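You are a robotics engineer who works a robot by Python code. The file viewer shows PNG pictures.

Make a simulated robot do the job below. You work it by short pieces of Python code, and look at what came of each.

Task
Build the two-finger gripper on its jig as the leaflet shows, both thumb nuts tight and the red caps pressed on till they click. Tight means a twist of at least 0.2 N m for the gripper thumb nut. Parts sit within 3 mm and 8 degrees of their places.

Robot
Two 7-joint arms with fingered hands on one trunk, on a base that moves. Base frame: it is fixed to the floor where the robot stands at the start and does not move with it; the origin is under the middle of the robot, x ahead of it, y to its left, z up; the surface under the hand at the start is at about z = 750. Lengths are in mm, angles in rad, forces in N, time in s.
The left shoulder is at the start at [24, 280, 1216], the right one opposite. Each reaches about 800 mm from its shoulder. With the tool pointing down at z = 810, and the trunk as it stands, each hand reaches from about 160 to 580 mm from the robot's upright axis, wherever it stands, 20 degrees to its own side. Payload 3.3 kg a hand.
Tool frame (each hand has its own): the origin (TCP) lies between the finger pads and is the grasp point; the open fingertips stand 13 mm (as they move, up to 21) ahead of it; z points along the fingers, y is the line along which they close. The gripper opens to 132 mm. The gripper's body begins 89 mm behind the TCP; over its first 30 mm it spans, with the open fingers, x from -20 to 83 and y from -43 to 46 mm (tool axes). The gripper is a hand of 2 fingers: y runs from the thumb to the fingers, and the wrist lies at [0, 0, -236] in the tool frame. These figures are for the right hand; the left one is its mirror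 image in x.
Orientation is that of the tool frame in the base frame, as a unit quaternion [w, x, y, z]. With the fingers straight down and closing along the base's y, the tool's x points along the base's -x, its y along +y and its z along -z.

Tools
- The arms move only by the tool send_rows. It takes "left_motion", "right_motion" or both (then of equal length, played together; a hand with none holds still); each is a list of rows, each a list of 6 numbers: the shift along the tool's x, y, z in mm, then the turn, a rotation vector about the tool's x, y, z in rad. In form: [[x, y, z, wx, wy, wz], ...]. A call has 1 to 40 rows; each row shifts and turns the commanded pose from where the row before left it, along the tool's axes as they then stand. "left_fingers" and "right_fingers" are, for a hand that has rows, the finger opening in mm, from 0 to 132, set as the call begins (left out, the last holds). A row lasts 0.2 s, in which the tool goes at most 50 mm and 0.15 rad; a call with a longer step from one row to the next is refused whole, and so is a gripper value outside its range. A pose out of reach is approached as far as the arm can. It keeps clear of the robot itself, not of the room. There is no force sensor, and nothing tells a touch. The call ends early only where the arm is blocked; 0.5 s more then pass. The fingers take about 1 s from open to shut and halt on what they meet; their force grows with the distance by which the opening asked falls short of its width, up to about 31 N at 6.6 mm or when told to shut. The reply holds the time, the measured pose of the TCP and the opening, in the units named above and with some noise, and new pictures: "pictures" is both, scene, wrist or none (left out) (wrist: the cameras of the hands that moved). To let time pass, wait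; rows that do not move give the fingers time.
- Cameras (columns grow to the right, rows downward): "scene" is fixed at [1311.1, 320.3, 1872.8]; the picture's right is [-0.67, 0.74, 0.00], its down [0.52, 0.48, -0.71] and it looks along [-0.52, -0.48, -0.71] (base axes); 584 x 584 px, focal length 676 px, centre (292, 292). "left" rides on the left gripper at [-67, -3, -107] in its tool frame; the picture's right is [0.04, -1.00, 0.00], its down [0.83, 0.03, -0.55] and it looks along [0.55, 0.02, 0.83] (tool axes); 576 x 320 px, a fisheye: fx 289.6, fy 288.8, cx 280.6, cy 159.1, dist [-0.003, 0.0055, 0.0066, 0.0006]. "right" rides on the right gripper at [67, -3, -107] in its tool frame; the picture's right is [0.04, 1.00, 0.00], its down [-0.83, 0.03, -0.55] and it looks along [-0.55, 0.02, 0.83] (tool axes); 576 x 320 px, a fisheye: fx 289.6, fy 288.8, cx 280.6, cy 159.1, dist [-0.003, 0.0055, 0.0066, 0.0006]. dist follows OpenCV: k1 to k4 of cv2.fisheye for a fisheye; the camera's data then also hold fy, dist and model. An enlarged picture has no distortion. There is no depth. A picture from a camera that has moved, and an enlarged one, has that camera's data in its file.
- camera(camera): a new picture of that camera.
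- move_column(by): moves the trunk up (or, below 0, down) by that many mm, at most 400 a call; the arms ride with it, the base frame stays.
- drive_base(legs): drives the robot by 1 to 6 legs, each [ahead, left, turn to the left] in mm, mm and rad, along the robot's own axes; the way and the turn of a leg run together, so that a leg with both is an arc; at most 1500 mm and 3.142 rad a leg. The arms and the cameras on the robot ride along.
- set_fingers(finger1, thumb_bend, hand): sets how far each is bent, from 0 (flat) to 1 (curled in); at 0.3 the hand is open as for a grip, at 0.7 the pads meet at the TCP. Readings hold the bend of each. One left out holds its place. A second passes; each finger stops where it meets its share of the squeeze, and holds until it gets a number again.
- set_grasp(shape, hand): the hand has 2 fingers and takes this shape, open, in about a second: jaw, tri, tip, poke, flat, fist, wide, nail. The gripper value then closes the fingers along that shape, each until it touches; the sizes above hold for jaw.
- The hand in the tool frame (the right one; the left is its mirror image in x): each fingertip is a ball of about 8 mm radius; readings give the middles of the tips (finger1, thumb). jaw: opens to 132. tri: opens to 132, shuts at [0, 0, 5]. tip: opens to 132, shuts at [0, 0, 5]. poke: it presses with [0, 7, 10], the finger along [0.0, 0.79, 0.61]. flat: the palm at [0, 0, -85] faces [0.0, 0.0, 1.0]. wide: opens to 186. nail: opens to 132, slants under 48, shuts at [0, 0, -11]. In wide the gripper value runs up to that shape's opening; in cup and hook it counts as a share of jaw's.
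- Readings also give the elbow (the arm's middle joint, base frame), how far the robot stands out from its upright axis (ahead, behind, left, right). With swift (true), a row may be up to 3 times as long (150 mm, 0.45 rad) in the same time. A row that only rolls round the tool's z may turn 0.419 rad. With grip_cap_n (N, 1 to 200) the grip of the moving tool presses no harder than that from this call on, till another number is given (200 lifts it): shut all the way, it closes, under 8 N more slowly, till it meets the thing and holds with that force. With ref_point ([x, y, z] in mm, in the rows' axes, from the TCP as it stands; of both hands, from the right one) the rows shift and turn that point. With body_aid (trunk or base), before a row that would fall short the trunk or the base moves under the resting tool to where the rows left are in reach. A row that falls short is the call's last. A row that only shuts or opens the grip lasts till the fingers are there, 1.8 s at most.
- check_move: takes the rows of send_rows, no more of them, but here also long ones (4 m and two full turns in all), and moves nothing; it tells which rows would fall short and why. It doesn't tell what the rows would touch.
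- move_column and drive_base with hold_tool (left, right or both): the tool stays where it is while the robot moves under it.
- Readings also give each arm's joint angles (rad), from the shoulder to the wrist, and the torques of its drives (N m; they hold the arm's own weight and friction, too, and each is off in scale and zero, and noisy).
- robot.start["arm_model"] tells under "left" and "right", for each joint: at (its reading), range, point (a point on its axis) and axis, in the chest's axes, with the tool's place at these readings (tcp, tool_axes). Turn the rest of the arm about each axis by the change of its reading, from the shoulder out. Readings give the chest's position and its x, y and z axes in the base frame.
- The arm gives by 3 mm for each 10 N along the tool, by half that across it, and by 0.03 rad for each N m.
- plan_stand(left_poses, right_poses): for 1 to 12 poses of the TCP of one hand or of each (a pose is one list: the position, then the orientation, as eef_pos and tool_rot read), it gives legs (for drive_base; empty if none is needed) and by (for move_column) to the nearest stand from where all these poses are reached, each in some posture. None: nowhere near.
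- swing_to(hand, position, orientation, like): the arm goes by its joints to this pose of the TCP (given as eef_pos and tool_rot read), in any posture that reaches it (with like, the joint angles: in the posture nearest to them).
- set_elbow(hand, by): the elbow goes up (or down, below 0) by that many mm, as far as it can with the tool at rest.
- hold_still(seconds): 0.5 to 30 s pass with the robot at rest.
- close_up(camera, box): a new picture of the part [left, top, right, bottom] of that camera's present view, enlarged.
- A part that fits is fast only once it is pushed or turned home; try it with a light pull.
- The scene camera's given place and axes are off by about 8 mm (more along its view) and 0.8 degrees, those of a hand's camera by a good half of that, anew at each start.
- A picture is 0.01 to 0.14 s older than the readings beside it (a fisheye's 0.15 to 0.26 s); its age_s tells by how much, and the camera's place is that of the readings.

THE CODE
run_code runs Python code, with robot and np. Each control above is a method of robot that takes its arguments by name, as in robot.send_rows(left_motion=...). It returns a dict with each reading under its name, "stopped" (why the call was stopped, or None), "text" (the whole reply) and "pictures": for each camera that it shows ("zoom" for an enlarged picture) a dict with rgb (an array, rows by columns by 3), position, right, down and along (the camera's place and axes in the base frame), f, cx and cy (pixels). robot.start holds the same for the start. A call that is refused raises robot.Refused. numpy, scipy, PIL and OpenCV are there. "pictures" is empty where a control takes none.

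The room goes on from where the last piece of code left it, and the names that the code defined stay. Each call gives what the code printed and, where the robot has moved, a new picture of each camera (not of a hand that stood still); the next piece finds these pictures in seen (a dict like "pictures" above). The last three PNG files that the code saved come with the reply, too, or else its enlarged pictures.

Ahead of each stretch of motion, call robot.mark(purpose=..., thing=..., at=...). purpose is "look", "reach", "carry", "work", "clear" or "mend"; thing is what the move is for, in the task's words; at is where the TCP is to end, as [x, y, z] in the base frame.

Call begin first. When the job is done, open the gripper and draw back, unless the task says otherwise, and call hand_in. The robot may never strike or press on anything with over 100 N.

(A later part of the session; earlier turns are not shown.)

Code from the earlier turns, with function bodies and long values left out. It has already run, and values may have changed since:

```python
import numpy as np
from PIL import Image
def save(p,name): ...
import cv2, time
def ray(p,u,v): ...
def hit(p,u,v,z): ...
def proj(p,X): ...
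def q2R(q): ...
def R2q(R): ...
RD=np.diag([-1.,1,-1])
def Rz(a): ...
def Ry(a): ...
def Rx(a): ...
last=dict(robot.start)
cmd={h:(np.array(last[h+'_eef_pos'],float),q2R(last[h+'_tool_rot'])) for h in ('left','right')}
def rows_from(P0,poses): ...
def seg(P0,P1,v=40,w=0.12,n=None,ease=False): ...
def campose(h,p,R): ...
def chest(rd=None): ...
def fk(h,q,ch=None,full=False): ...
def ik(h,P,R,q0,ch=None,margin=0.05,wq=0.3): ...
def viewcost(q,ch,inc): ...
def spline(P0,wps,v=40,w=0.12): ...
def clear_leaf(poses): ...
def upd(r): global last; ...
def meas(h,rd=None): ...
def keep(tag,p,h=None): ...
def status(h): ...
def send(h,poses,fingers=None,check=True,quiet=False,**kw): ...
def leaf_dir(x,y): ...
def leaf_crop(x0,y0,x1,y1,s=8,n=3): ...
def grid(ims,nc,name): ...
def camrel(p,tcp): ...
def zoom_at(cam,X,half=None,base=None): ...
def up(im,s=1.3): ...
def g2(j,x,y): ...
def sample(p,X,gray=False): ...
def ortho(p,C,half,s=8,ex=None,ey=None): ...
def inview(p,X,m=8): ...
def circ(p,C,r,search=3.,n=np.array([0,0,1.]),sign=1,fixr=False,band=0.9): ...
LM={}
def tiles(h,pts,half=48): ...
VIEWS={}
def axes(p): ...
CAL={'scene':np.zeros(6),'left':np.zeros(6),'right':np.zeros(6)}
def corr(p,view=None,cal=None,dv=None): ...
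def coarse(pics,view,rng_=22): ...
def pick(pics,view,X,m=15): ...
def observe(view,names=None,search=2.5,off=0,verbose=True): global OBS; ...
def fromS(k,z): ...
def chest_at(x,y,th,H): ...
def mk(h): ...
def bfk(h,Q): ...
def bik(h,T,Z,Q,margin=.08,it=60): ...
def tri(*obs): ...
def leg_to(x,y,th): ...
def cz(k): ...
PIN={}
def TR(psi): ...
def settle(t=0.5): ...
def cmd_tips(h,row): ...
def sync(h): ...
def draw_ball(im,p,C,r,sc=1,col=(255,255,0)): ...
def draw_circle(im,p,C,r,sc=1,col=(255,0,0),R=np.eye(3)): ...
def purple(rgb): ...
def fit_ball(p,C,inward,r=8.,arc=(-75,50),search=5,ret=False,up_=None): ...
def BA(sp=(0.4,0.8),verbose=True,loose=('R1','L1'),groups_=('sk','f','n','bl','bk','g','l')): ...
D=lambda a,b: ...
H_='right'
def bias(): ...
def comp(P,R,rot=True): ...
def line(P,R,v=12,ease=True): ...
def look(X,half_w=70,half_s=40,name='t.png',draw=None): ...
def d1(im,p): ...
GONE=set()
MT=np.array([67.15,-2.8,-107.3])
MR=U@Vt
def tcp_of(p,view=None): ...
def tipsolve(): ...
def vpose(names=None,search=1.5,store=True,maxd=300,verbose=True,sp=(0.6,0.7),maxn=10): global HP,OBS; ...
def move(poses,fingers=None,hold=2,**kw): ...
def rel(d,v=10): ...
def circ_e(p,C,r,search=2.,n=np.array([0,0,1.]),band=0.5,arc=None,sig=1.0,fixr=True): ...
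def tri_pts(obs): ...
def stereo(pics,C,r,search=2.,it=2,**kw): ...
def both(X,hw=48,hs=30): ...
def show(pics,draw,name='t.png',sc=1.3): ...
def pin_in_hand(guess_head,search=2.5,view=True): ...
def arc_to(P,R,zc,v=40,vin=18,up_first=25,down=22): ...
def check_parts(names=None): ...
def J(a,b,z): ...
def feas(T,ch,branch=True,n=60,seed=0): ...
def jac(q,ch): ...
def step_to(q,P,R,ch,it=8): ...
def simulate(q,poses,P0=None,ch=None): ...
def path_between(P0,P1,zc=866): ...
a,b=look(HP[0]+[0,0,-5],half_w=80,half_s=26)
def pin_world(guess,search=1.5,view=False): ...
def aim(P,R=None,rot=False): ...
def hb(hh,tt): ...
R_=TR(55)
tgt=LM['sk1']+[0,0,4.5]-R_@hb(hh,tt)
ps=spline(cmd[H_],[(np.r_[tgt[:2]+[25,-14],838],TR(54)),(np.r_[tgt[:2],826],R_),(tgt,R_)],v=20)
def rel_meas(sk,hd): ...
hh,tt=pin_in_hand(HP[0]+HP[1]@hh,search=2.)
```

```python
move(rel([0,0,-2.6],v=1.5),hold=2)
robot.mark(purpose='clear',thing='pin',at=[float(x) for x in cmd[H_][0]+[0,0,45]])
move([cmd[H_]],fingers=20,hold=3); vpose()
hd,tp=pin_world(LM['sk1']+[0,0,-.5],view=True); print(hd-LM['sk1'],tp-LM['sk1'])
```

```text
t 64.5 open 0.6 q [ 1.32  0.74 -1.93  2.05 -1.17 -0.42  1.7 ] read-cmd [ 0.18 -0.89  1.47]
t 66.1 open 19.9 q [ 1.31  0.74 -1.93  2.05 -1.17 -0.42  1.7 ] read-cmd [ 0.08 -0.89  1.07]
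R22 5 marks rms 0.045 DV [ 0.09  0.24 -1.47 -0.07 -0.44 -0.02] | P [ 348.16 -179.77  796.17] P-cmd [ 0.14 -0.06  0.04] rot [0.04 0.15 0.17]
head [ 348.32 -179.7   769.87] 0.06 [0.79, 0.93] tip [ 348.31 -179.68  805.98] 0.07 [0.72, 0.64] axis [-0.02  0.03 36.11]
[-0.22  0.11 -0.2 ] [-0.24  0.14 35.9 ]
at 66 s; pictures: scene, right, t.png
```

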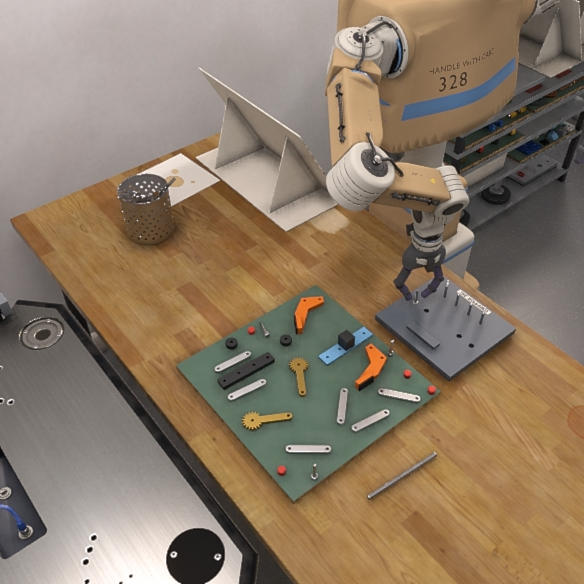

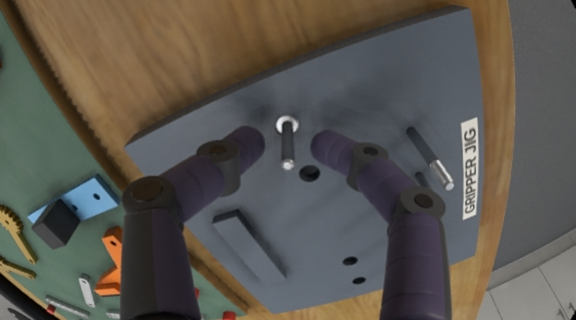

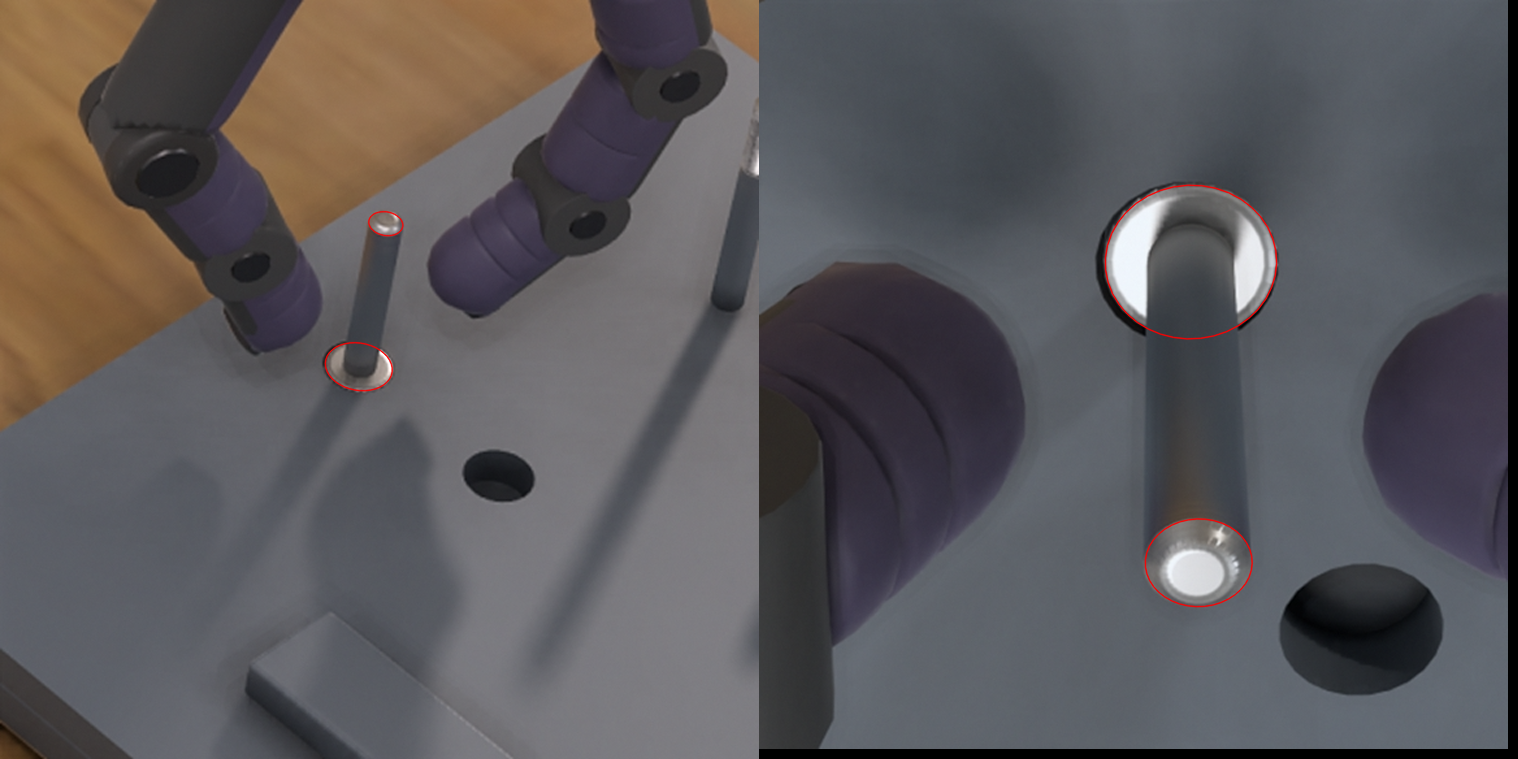

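```python
GONE.add('sk1'); TIPS={}
STV=[(-63.44,-52.2),(-63.44,-18.2),(-63.44,18.2),(-63.44,52.2)]
VIEWS['L4']=tiles('left',[LM[k] for k in LM if k not in GONE and LM[k][0]<600]+[J(-63,0,800)]); observe('L4',[k for k in LM if k not in GONE],search=4)
s=BA(sp=(0.9,0.6),verbose=False); print(s.cost,CAL,LM['sk1'],LM['sk4'])
jc=(LM['sk2']+LM['sk3'])/2; jy=LM['sk4']-LM['sk1']; jy[2]=0; jy/=np.linalg.norm(jy); jx=np.cross(jy,[0,0,1.])
HP=(*tcp_of(VIEWS[HP[2]][0],HP[2]),HP[2])
ims=[]
for i,(a_,b_) in enumerate(STV):
    X=J(a_,b_,800); ps_=corr(zoom_at('scene',X,30))
    for pp in(ps_,pick(VIEWS['L4'],'L4',X)):
        dd=X-pp['position']; dd[2]=0; dd/=np.linalg.norm(dd); ex=np.cross(dd,[0,0,1.])
        im=ortho(pp,[X[0],X[1],797],(10,35),s=10,ex=ex,ey=np.array([0,0,-1.])).copy()
        for z in range(765,831,5): cv2.line(im,(0,int((832-z)*10)),(20 if z%10 else 40,int((832-z)*10)),(255,0,0),1)
        cv2.line(im,(100,0),(100,700),(255,255,0),1); ims.append(im)
grid(ims,8,'t.png')
```

```text
L4 8 ['sk2', 'sk3', 'sk4', 'bl1', 'bl4', 'fB2', 'fB1', 'gA1']
130.728042072178 {'scene': array([ 3.71,  4.13,  2.72, -5.97, -1.05, -0.81]), 'left': array([-0.96,  6.8 ,  3.45, -2.48,  8.05,  0.98]), 'right': array([ -1.85,  -0.6 ,  -2.79,  -2.82, -11.51,  -2.46])} [ 348.64 -180.08  770.89] [374.13 -18.49 770.91]
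at 66 s; pictures: t.png
```

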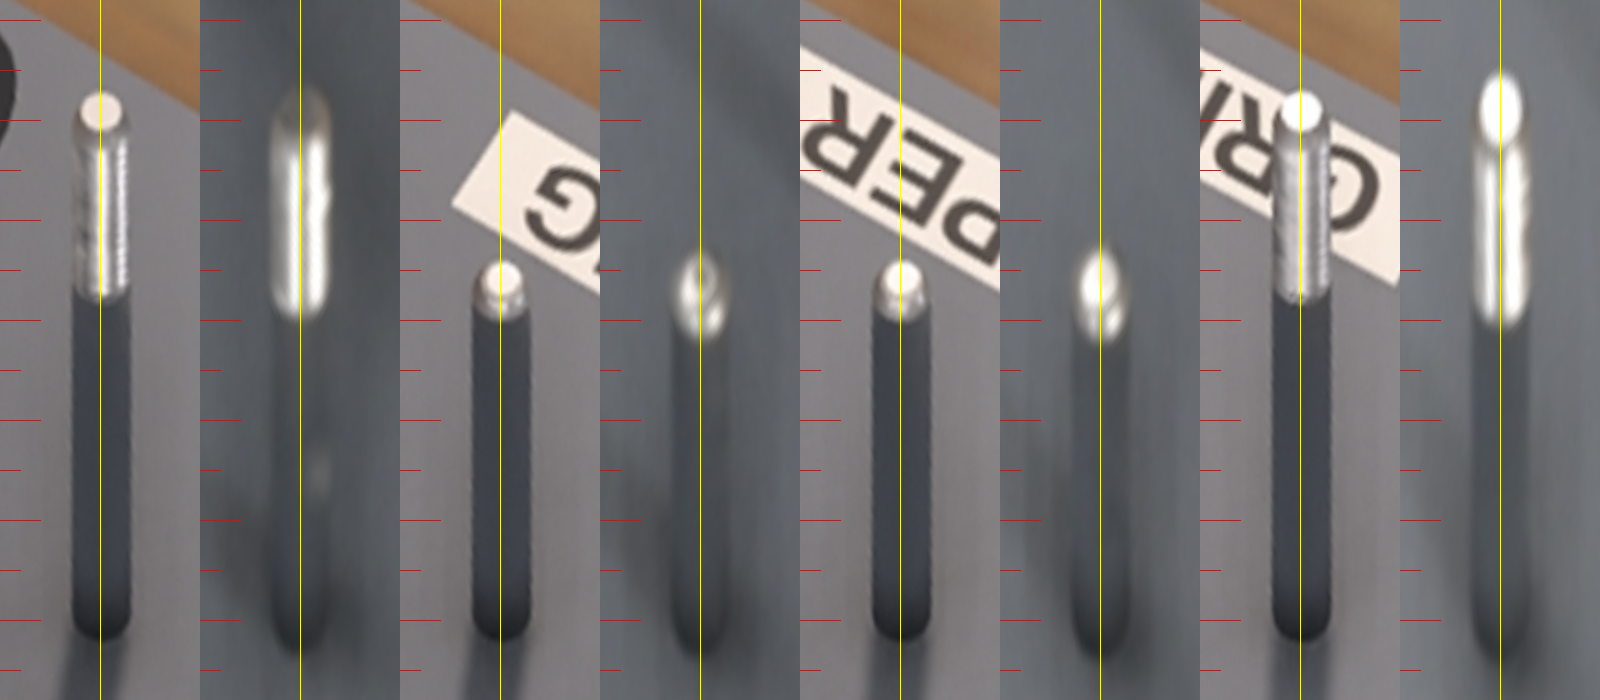

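```python
ZJ=float(np.mean([LM[k][2] for k in('sk1','sk2','sk3','sk4')])); ZM=float(LM['l1a'][2]-8); ZH=ZM+7.55; print(ZJ,ZM,ZH)
def scene_circle(guess,r,search=2.,dark=False):
    p=corr(zoom_at('scene',guess,30)); f=(circ if dark else circ_e)(p,guess,r,search); return f[0],f[3]
def find_pin(guess):
    h,f1=scene_circle(np.r_[guess[:2],ZH],5.9,2.5); t,f2=scene_circle(h+[0,0,36.4],2.95,1.5); print(h,f1,t,f2); return (h+t-[0,0,36.4])/2
PIN['pinC']=find_pin(PIN['pinC'])
def grab_pin_pose(k,psi): return np.r_[PIN[k][:2],ZM+31]-TR(psi)@np.array([0,0,5.]),TR(psi)
P,R=grab_pin_pose('pinC',55)
robot.mark(purpose='reach',thing='pin',at=[float(x) for x in P])
move(arc_to(P,R,845,vin=14),hold=5); vpose()
hd,tp=pin_world(PIN['pinC'],view=True); print(HP[1].T@(hd-HP[0]),HP[1].T@(tp-HP[0]))
```

```text
770.9005020779084 762.8194537679478 770.3694537679478
[ 503.85 -133.29  770.37] 0.75 [ 503.88 -133.32  806.77] 0.8055555555555556
t 68.8 open 19.9 q [ 1.38  1.01 -1.93  1.63 -1.04 -0.14  1.04] read-cmd [ 0.03 -1.69 -2.32]
R23 9 marks rms 0.055 DV [-0.76 -0.04  0.69 -0.68 -0.74  2.  ] | P [ 504.37 -134.27  797.91] P-cmd [ 0.51 -0.96 -0.91] rot [0.04 0.19 0.13]
head [ 503.83 -133.32  770.31] 0.02 [0.78, 0.88] tip [ 503.88 -133.5   806.7 ] 0.06 [0.83, 0.6] axis [ 0.06 -0.18 36.38]
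[-0.5  0.9 27.6] [-0.33  0.87 -8.78]
at 69 s; pictures: scene, right, t.png
```

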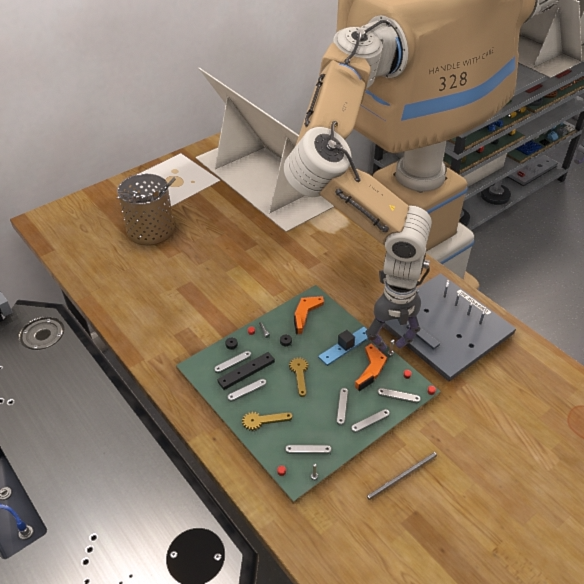

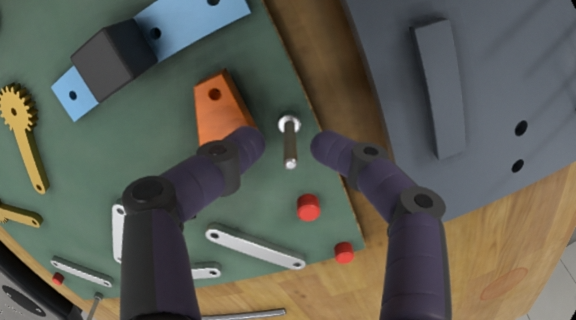

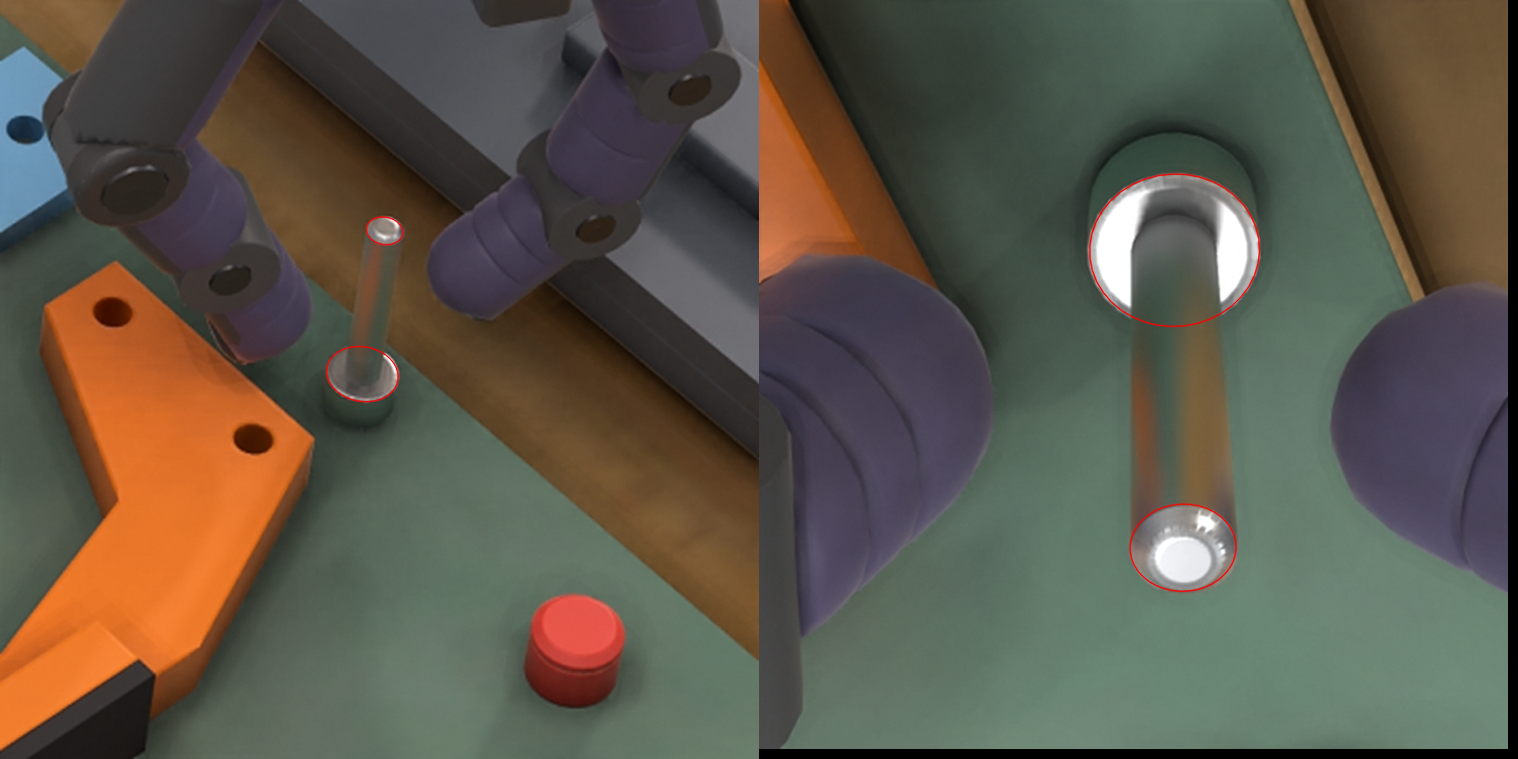

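```python
def centre_and_pinch(GPw,tolx=0.3,toly=1.0,cap=5,maxit=3,goff=(0,0,5)):
    for i in range(maxit+1):
        e=HP[1].T@(GPw-HP[0])-np.array(goff); print('off',e)
        if abs(e[0])<=tolx and abs(e[1])<=toly and abs(e[2])<2: break
        if i==maxit: raise RuntimeError('not centred')
        if abs(e[2])<1.2: e[2]=0
        move(rel(HP[1]@e),hold=4); vpose()
    move([cmd[H_]],fingers=0,hold=0,grip_cap_n=cap); settle(0.5); vpose(); print(last['right_fingertips'],last['right_opening'])
centre_and_pinch(np.r_[PIN['pinC'][:2],ZM+31])
hh,tt=pin_in_hand(hd,search=2.)
```

```text
off [-0.5   0.95 -0.91]
t 69.9 open 19.9 q [ 1.38  1.   -1.93  1.62 -1.05 -0.14  1.04] read-cmd [ 0.03 -0.65 -2.12]
R24 9 marks rms 0.051 DV [-0.26 -0.39 -0.1  -1.7   0.26  0.57] | P [ 503.3  -132.54  798.17] P-cmd [-0.07 -0.19 -0.65] rot [0.08 0.17 0.15]
off [ 0.31 -0.92 -0.65]
t 71.0 open 19.9 q [ 1.38  1.   -1.93  1.63 -1.05 -0.14  1.04] read-cmd [ 0.15 -1.67 -1.22]
R25 9 marks rms 0.031 DV [-0.64  0.69  0.75 -0.46 -0.13  0.54] | P [ 504.13 -133.53  798.59] P-cmd [ 0.18 -0.4  -0.23] rot [0.05 0.18 0.13]
off [-0.04  0.33 -0.23]
t 72.5 open 0.0 q [ 1.38  1.   -1.93  1.63 -1.05 -0.14  1.04] read-cmd [ 0.15 -1.67 -1.22]
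R26 10 marks rms 0.034 DV [-0.69  0.67  0.75 -0.56 -0.16  0.64] | P [ 504.06 -133.55  798.58] P-cmd [ 0.12 -0.42 -0.24] rot [0.04 0.18 0.14]
[[0.2, 10.3, 6.7], [0.1, -8.8, 4.4]] 0.0
head [ 503.15 -132.91  770.47] 0.04 [0.74, 0.81] tip [ 502.46 -132.51  806.87] 0.03 [0.67, 0.67] axis [-0.69  0.4  36.4 ] | in hand [-0.04  1.03 28.11] [ 0.07  1.93 -8.29]
at 73 s; pictures: scene, right, t.png
```

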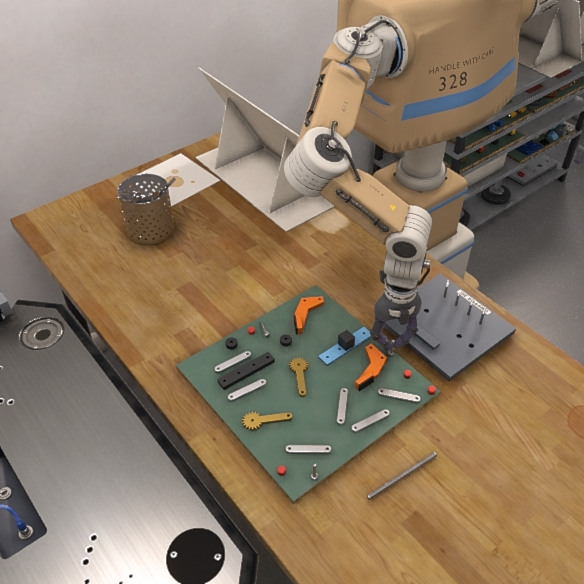

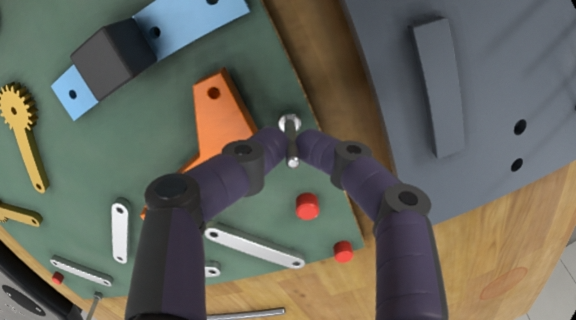

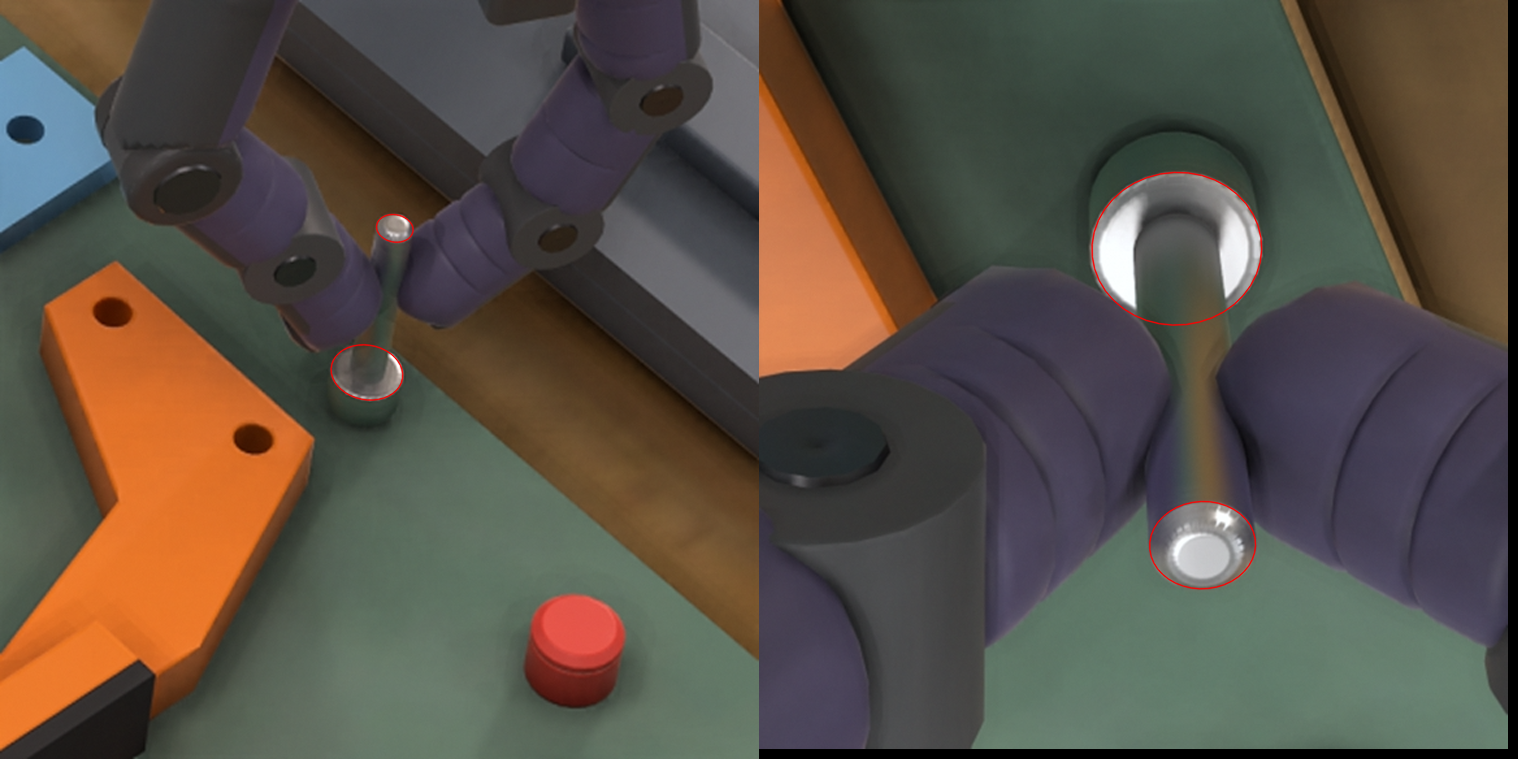

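```python
def pin_to_socket(sk,zc=832,psi=55):
    global hh,tt
    R_=TR(psi); tgt=LM[sk]+[0,0,3.5]-R_@hb(hh,tt)
    robot.mark(purpose='carry',thing='pin',at=[float(x) for x in tgt-[0,0,11]])
    move(arc_to(tgt,R_,zc,v=25,vin=9,up_first=12,down=12),hold=7); vpose()
    hh,tt=pin_in_hand(HP[0]+HP[1]@hh,search=2.)
    e=HP[0]+HP[1]@hb(hh,tt)-LM[sk]; print('head bottom - socket',e); return e
e=pin_to_socket('sk2')
```

```text
t 76.3 open 0.0 q [ 1.36  0.72 -1.89  1.96 -1.19 -0.33  1.64] read-cmd [ 2.79 -2.38 -0.5 ]
R27 5 marks rms 0.033 DV [-0.64  0.37  1.25  0.04 -0.02  0.09] | P [ 354.75 -148.1   808.97] P-cmd [ 0.14 -1.08 -0.53] rot [0.02 0.17 0.12]
head [ 353.83 -147.45  780.83] 0.06 [0.68, 0.85] tip [ 353.11 -146.96  817.14] 0.03 [0.65, 0.74] axis [-0.72  0.49 36.31] | in hand [-0.04  1.05 28.15] [ 0.02  2.01 -8.17]
head bottom - socket [ 0.03 -1.06  2.94]
at 76 s; pictures: scene, right, t.png
```

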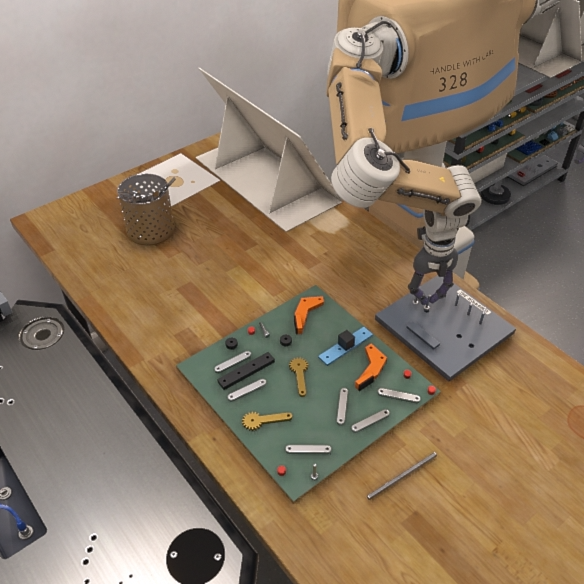

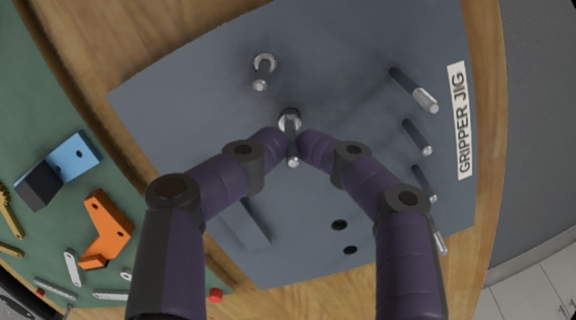

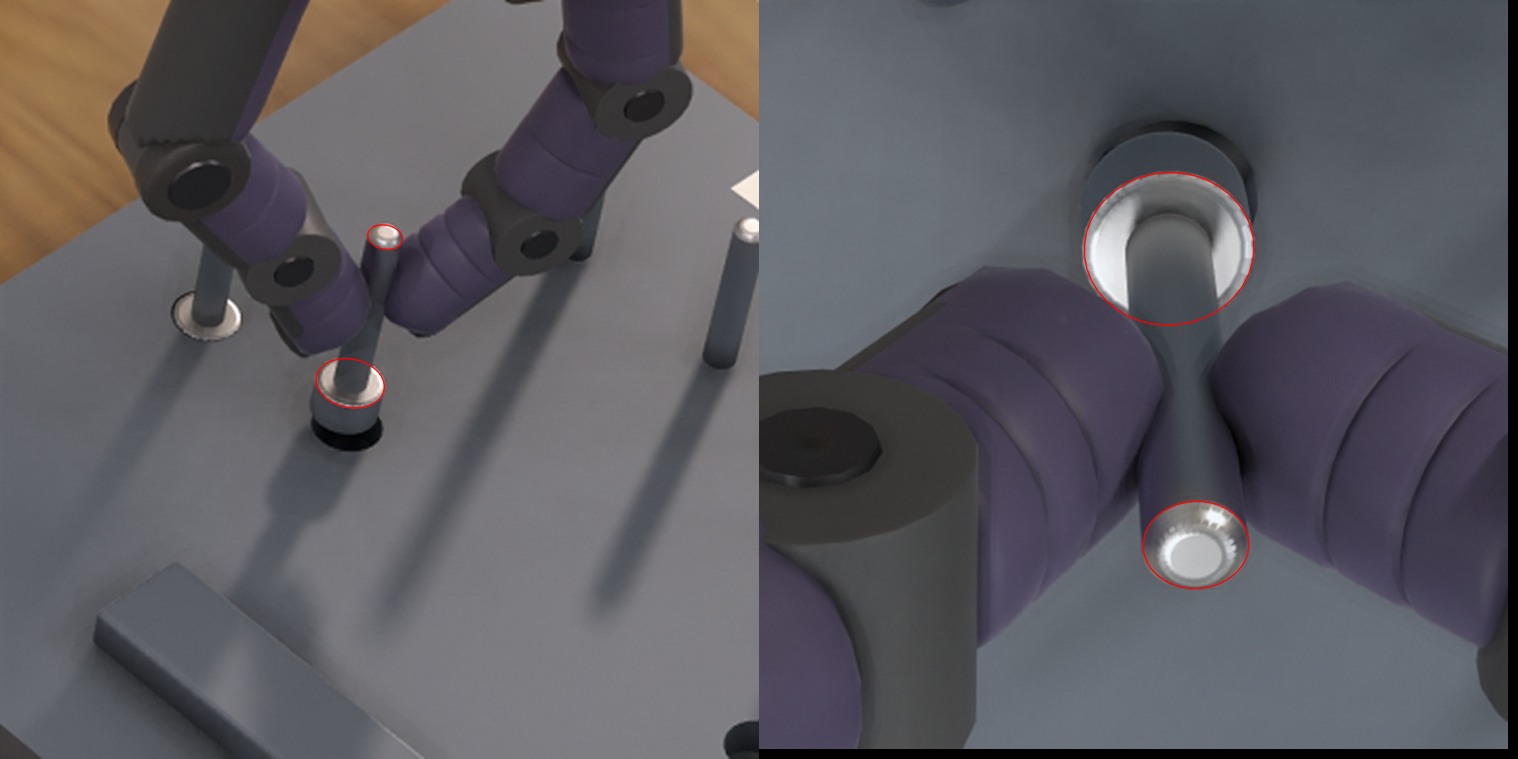

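```python
settle(0.5); vpose(); print(HP[0]+HP[1]@hb(hh,tt)-LM['sk2'],last['right_joint angles'],last['chest position'])
```

```text
R28 5 marks rms 0.034 DV [-0.65  0.36  1.24  0.03 -0.06  0.11] | P [ 354.74 -148.11  808.96] P-cmd [ 0.13 -1.09 -0.54] rot [0.02 0.16 0.13]
[ 0.03 -1.07  2.93] [1.363, 0.723, -1.89, 1.96, -1.192, -0.328, 1.637] [36.2, -392.6, 1250.7]
at 77 s; pictures: scene, 729_zoom.png, 730_zoom.png, 731_zoom.png
```

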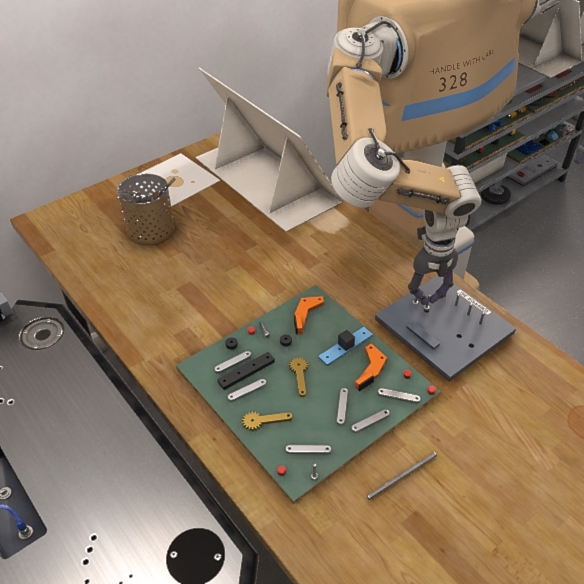

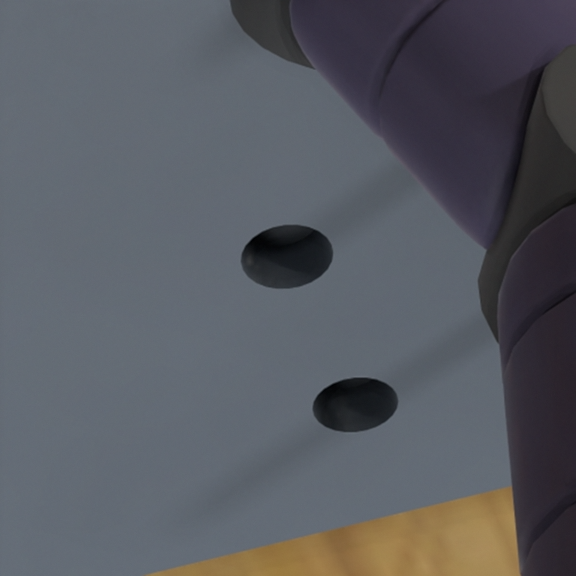

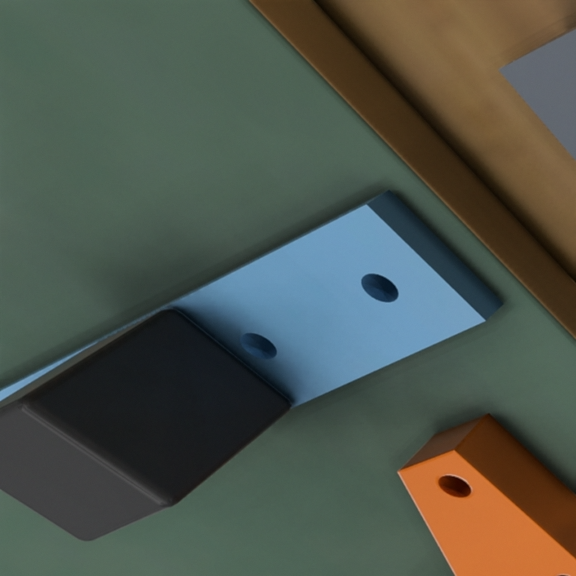

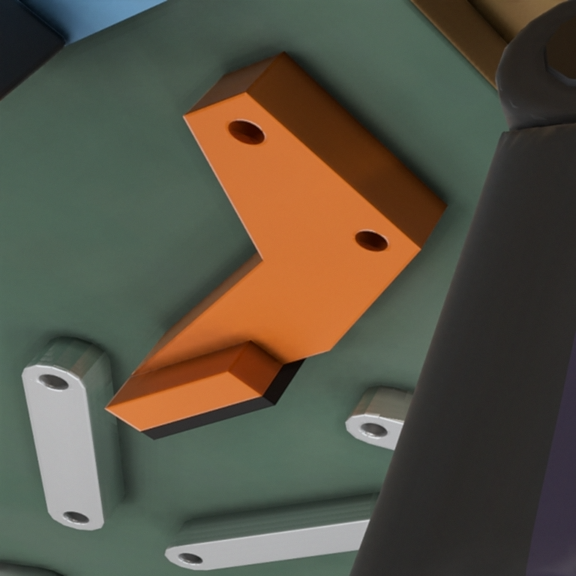

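```python
def servo(errf,tol=0.35,gain=0.75,maxit=4,dz=0):
    """errf() gives the world xy error (and height) of the held thing; small corrections till within tol"""
    for i in range(maxit+1):
        e=errf(); print('  err',e)
        if np.linalg.norm(e[:2])<=tol: return True
        if i==maxit: return False
        move(rel([-gain*e[0],-gain*e[1],dz if i==0 else 0]),hold=5); vpose()
def seat_pin(sk,dz=-1):
    global hh,tt
    ok=servo(lambda:HP[0]+HP[1]@hb(hh,tt)-LM[sk],dz=dz)
    if not ok: raise RuntimeError('not aligned')
    hz=(HP[0]+HP[1]@hh)[2]
    move(rel([0,0,ZJ-0.2-hz-1.0],v=2.5),hold=4); vpose()
    h2,t2=pin_in_hand(HP[0]+HP[1]@hh,search=2.5); return (HP[0]+HP[1]@h2)-LM[sk]
print(seat_pin('sk2'))
```

```text
err [ 0.03 -1.07  2.93]
t 78.1 open 0.0 q [ 1.36  0.72 -1.89  1.96 -1.19 -0.33  1.63] read-cmd [ 0.91 -2.19 -0.1 ]
R29 5 marks rms 0.034 DV [-0.02  0.57  0.18  0.09  0.3   0.02] | P [ 354.93 -147.8   808.25] P-cmd [ 0.34 -1.58 -0.25] rot [0.04 0.11 0.08]
  err [ 0.25 -0.75  2.22]
t 79.4 open 0.0 q [ 1.36  0.72 -1.89  1.95 -1.19 -0.33  1.64] read-cmd [ 0.2   0.15 -1.1 ]
R30 5 marks rms 0.042 DV [-0.98  0.41  0.6  -0.01  0.23  0.24] | P [ 353.69 -146.24  808.34] P-cmd [-0.71 -0.59 -0.16] rot [0.   0.11 0.05]
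  err [-0.98  0.78  2.31]
t 80.7 open 0.0 q [ 1.36  0.72 -1.89  1.96 -1.19 -0.33  1.63] read-cmd [-0.14 -0.26 -0.6 ]
R31 5 marks rms 0.036 DV [-0.91  0.18  0.7  -0.03 -0.38  0.5 ] | P [ 354.87 -146.75  808.93] P-cmd [-0.27 -0.52  0.43] rot [-0.05  0.2   0.08]
  err [0.14 0.24 2.9 ]
t 82.6 open 0.0 q [ 1.34  0.71 -1.89  1.92 -1.17 -0.34  1.6 ] read-cmd [ 0.86 -0.66  0.39]
R32 5 marks rms 0.018 DV [-1.73  0.52  0.72 -0.26 -0.45  0.62] | P [ 355.01 -146.05  798.32] P-cmd [-0.13  0.19  0.91] rot [0.02 0.18 0.15]
head [ 353.88 -146.16  770.86] 0.02 [0.65, 0.85] tip [ 353.49 -144.71  806.75] 0.17 [0.65, 0.56] axis [-0.39  1.45 35.89] | in hand [ 0.7   0.78 27.46] [-0.21  2.03 -8.43]
[-0.06  0.32 -0.02]
at 83 s; pictures: scene, right, t.png
```

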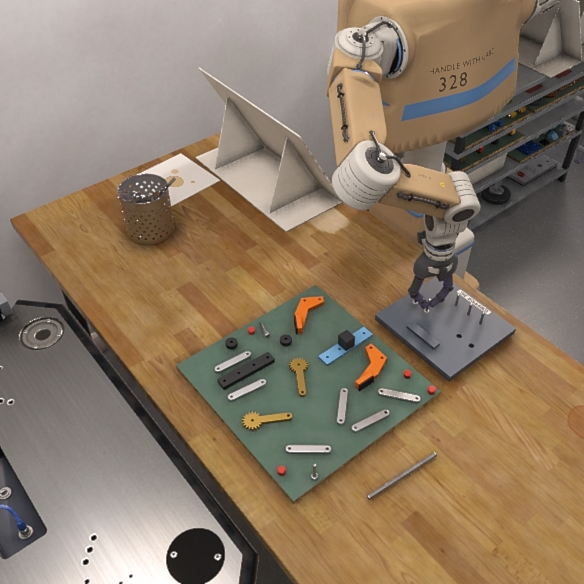

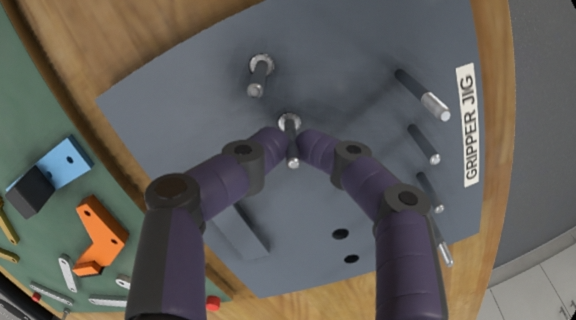

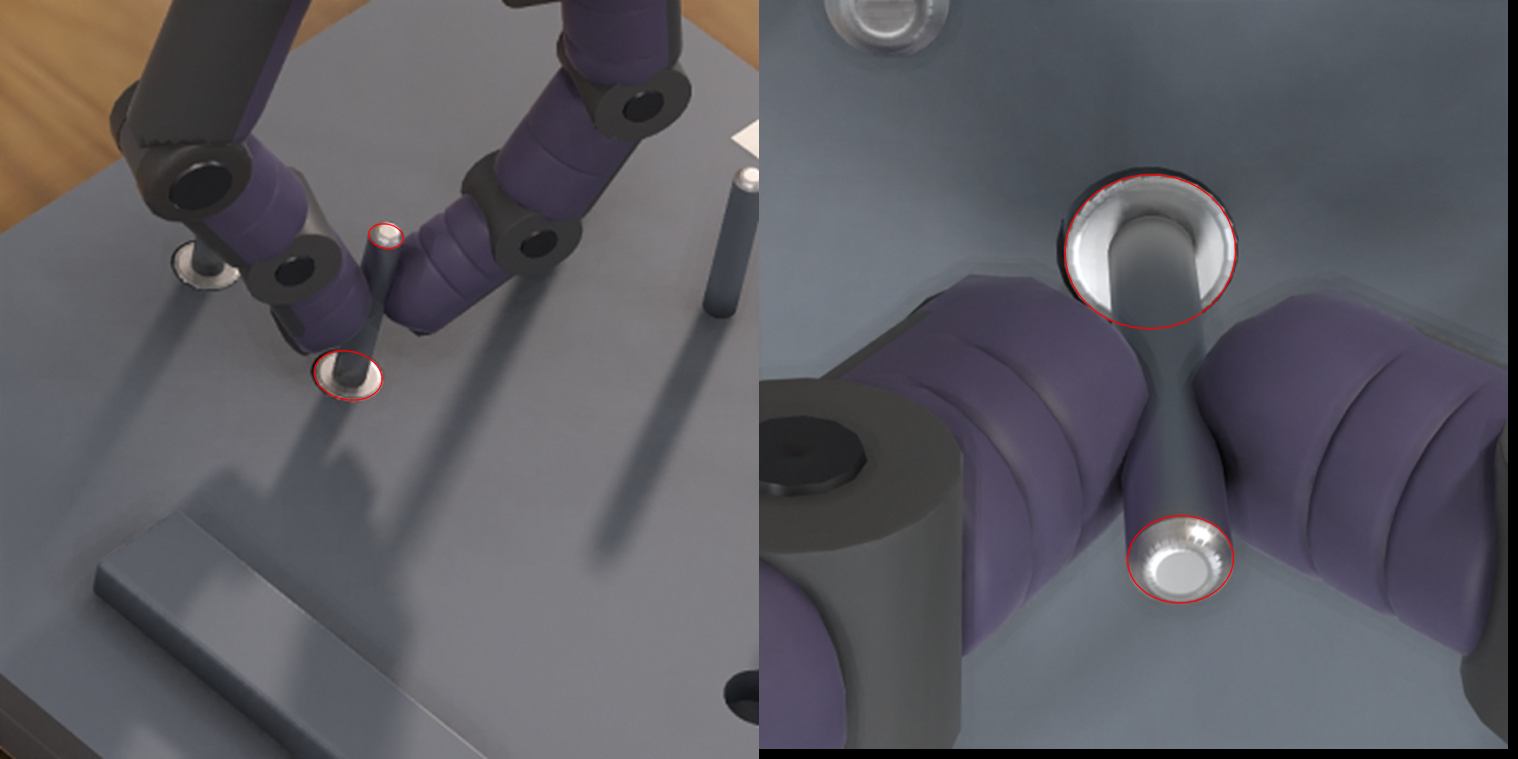

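```python
a_nail,b_nail=a,b
robot.mark(purpose='clear',thing='pin',at=[float(x) for x in cmd[H_][0]+[0,0,45]])
move([cmd[H_]],fingers=20,hold=1); GONE.add('sk2'); vpose()
hd,tp=pin_world(LM['sk2']+[0,0,-.3]); print(hd-LM['sk2'],tp-LM['sk2'])
# wrist camera in the tool frame
def cam_tool():
    c=dict(robot.start['pictures']['right']); c.pop('rgb'); c['hand']='right'; c['position']=MT.copy(); c['right'],c['down'],c['along']=MR.T; return corr(c)
CT=cam_tool(); print(CT['position'])
def onx(u,v,x):
    d=ray(CT,u,v); return CT['position']+d*(x-CT['position'][0])/d[0]
for n,uvs in dict(nail18=[(184,155),(376,162),(117,199),(451,210)],jaw28=[(210,151),(376,154),(140,192),(430,201)],jaw0=[(237,153),(346,149),(166,187),(407,197)],jaw132=[(124,151),(452,165),(115,201),(461,214)]).items():
    print(n,[onx(u,v,x).round(1).tolist() for (u,v),x in zip(uvs,(9.5,9.5,11,11))])
P_,R_=tcp_of(VIEWS['R11'][0],'R11'); pa=corr(a_nail)
for (u,v),x in zip([(72,206),(605,254),(735,125)],(-9.5,-9.5,-11)):
    d=R_.T@ray(pa,u/1.3,v/1.3); o=R_.T@(pa['position']-P_); print(o+d*(x-o[0])/d[0])
zp=corr(zoom_at('scene',[635,-370,768],36))
im=ortho(zp,[635,-370,ZM+5],75,s=8).copy()
for g in range(-70,71,10):
    cv2.line(im,(int((g+75)*8),0),(int((g+75)*8),15),(255,255,0),1); cv2.line(im,(0,int((g+75)*8)),(15,int((g+75)*8)),(255,255,0),1)
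Image.fromarray(im).save('t.png')
```

```text
t 83.8 open 19.0 q [ 1.34  0.71 -1.89  1.92 -1.17 -0.34  1.6 ] read-cmd [ 0.86 -0.56 -0.01]
R33 5 marks rms 0.012 DV [-1.76  0.55  0.85 -0.03 -0.15  0.25] | P [ 354.97 -145.99  798.06] P-cmd [-0.17  0.24  0.65] rot [0.03 0.19 0.13]
head [ 353.9  -146.33  770.67] 0.02 [0.78, 0.9] tip [ 353.95 -146.29  806.76] 0.01 [0.61, 0.65] axis [ 0.05  0.04 36.09]
[-0.04  0.15 -0.22] [ 0.01  0.19 35.87]
[  69.12   -4.73 -109.3 ]
nail18 [[9.5, -40.8, -19.6], [9.5, 33.4, -19.5], [11.0, -55.8, -48.8], [11.0, 52.9, -48.8]]
jaw28 [[9.5, -31.1, -16.1], [9.5, 35.0, -13.7], [11.0, -48.9, -44.5], [11.0, 46.4, -44.1]]
jaw0 [[9.5, -20.3, -16.9], [9.5, 22.8, -10.8], [11.0, -40.6, -41.1], [11.0, 38.3, -42.0]]
jaw132 [[9.5, -68.7, -18.3], [9.5, 69.3, -19.7], [11.0, -56.0, -49.8], [11.0, 56.1, -50.9]]
[ -9.5  -39.13 -18.02]
[ -9.5   35.93 -18.  ]
[-11.    54.17 -47.74]
at 84 s; pictures: scene, right, t.png
```

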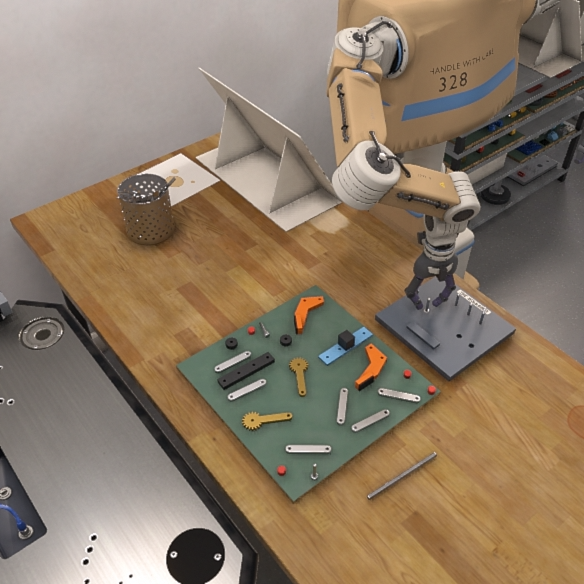

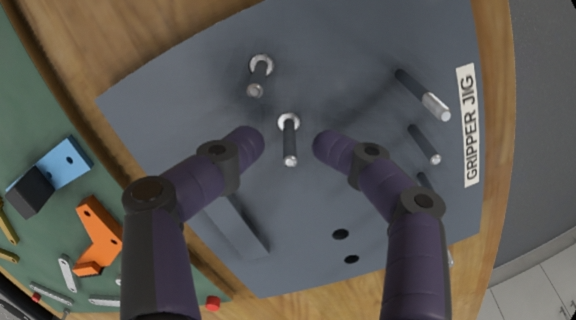

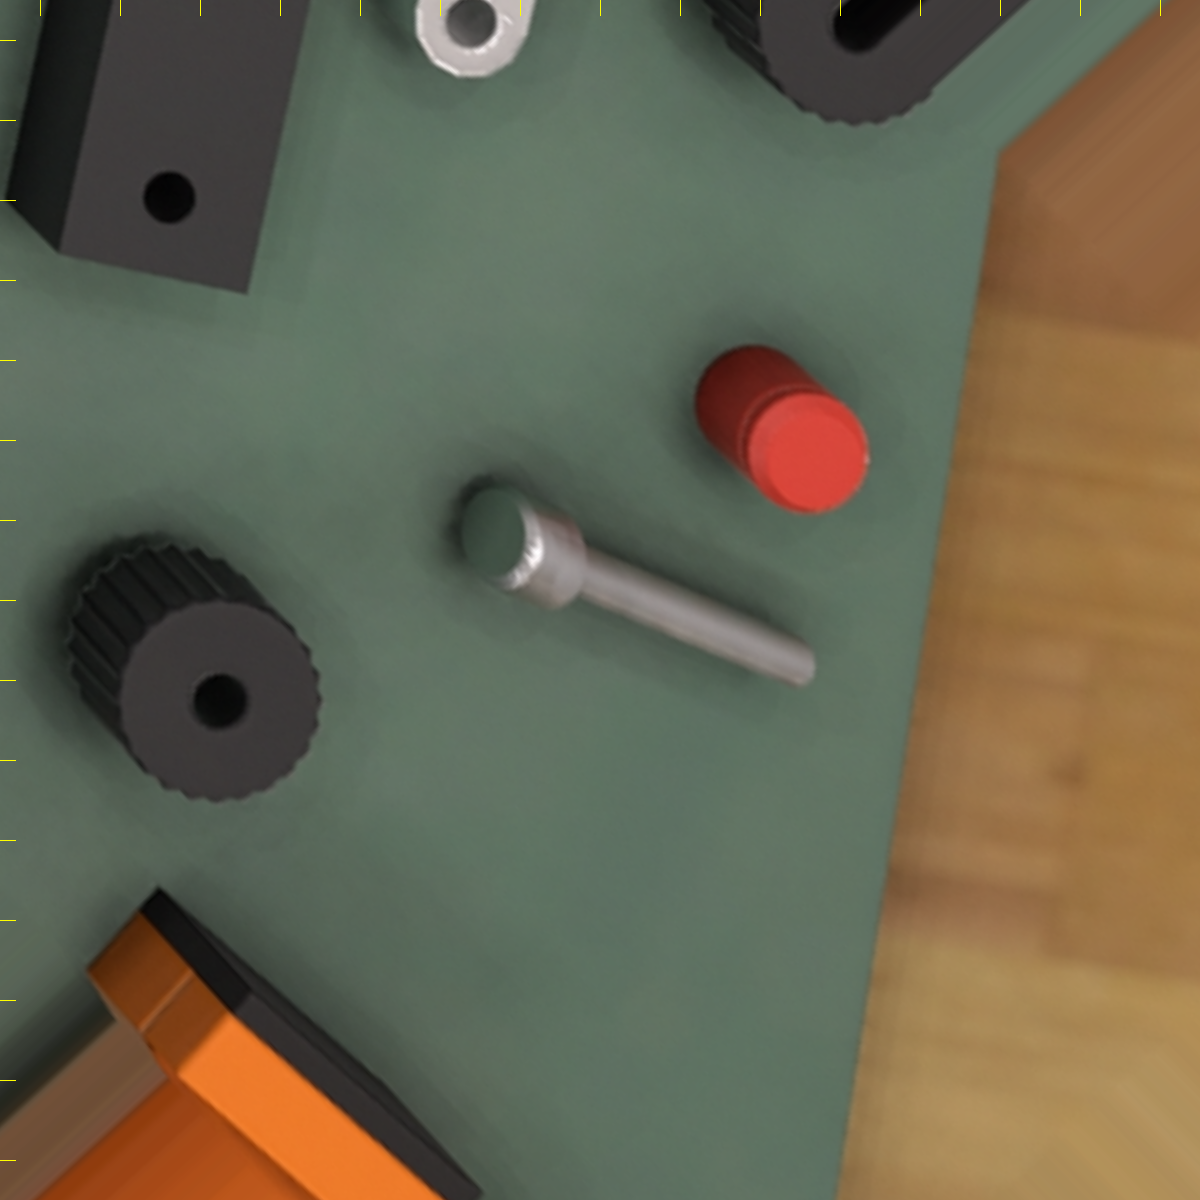

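```python
def px2w(u,v,z):
    X=np.array([635-(v/8-75),-370-(u/8-75),ZM+5]); o=zp['position']; return o+(X-o)*(z-o[2])/(X[2]-o[2])
fh=px2w(495,532,ZM+6.5); ft=px2w(808,667,ZM+3); fa=(fh-ft)/np.linalg.norm(fh-ft); print(fh,ft,np.linalg.norm(fh-ft),np.degrees(np.arctan2(fa[1],fa[0])))
CAP={'capA':px2w(755,404,ZM)}; print(CAP,px2w(808,453,ZM+13))
def TT(psi,t): return Rz(psi)@Ry(-t)@RD
gp=fh-fa*17
pick_pose=(np.r_[gp[:2],ZM-3.5],TT(65,6))
q=np.array(last['right_joint angles']); o,w,mm=simulate(q,arc_to(*pick_pose,850)); qp=o[-1]; print(qp,w,mm)
def arm_pts(q):
    p,R,ax,pt=bfk('right',q[None]); cp,cR=chest(); return cp+pt[0]@cR.T
res=[]
for x in(560,620,680,740):
  for y in(-470,-520):
    for ps_ in(65,100,135,170,200,230):
        P0=pick_pose; fin=(np.array([x,y,772.]),TT(ps_,-78))
        pth=spline(P0,[(P0[0]+[0,0,45],P0[1]),(np.array([x,y,820.]),fin[1]),fin])
        o,w,mm=simulate(qp,pth,P0)
        if w<1:
            A=np.array([arm_pts(q_) for q_ in o]); lf=min(np.linalg.norm(A[:,3:6]-[309,-574,1012],axis=2).min(),np.linalg.norm(A[:,3:6]-[350,-577,800],axis=2).min())
            print(x,y,ps_,len(pth),o[-1],round(mm,2),'elbow',A[-1,3].round(),'j5',A[-1,4].round(),'j6',A[-1,5].round(),round(lf))
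```

```text
[ 644.41 -355.95  769.32] [ 625.38 -397.31  765.82] 45.66097729405243 65.30011905398602
{'capA': array([ 656.55, -392.62,  762.82])} [ 658.15 -390.77  775.82]
[ 1.4   1.71 -2.41  1.71 -0.45 -0.11  0.19] 3.5468322127622293e-10 0.1555810148718706
740 -470 200 24 [ 0.23  0.7  -2.36  0.89 -1.2  -1.55 -0.07] 0.0 elbow [ 488. -424. 1017.] j5 [ 498. -483.  826.] j6 [ 523. -549.  821.] 176
740 -520 135 18 [ 0.58  0.58 -2.46  0.56 -1.29 -0.19 -0.28] 0.05 elbow [ 475. -334. 1026.] j5 [ 538. -300.  839.] j6 [ 577. -357.  821.] 292
740 -520 200 24 [ 0.15  0.81 -2.36  1.01 -0.6  -1.66 -0.55] 0.11 elbow [ 509. -451. 1036.] j5 [ 515. -538.  856.] j6 [ 523. -599.  821.] 175
at 84 s; pictures: none, as the robot has not moved
```

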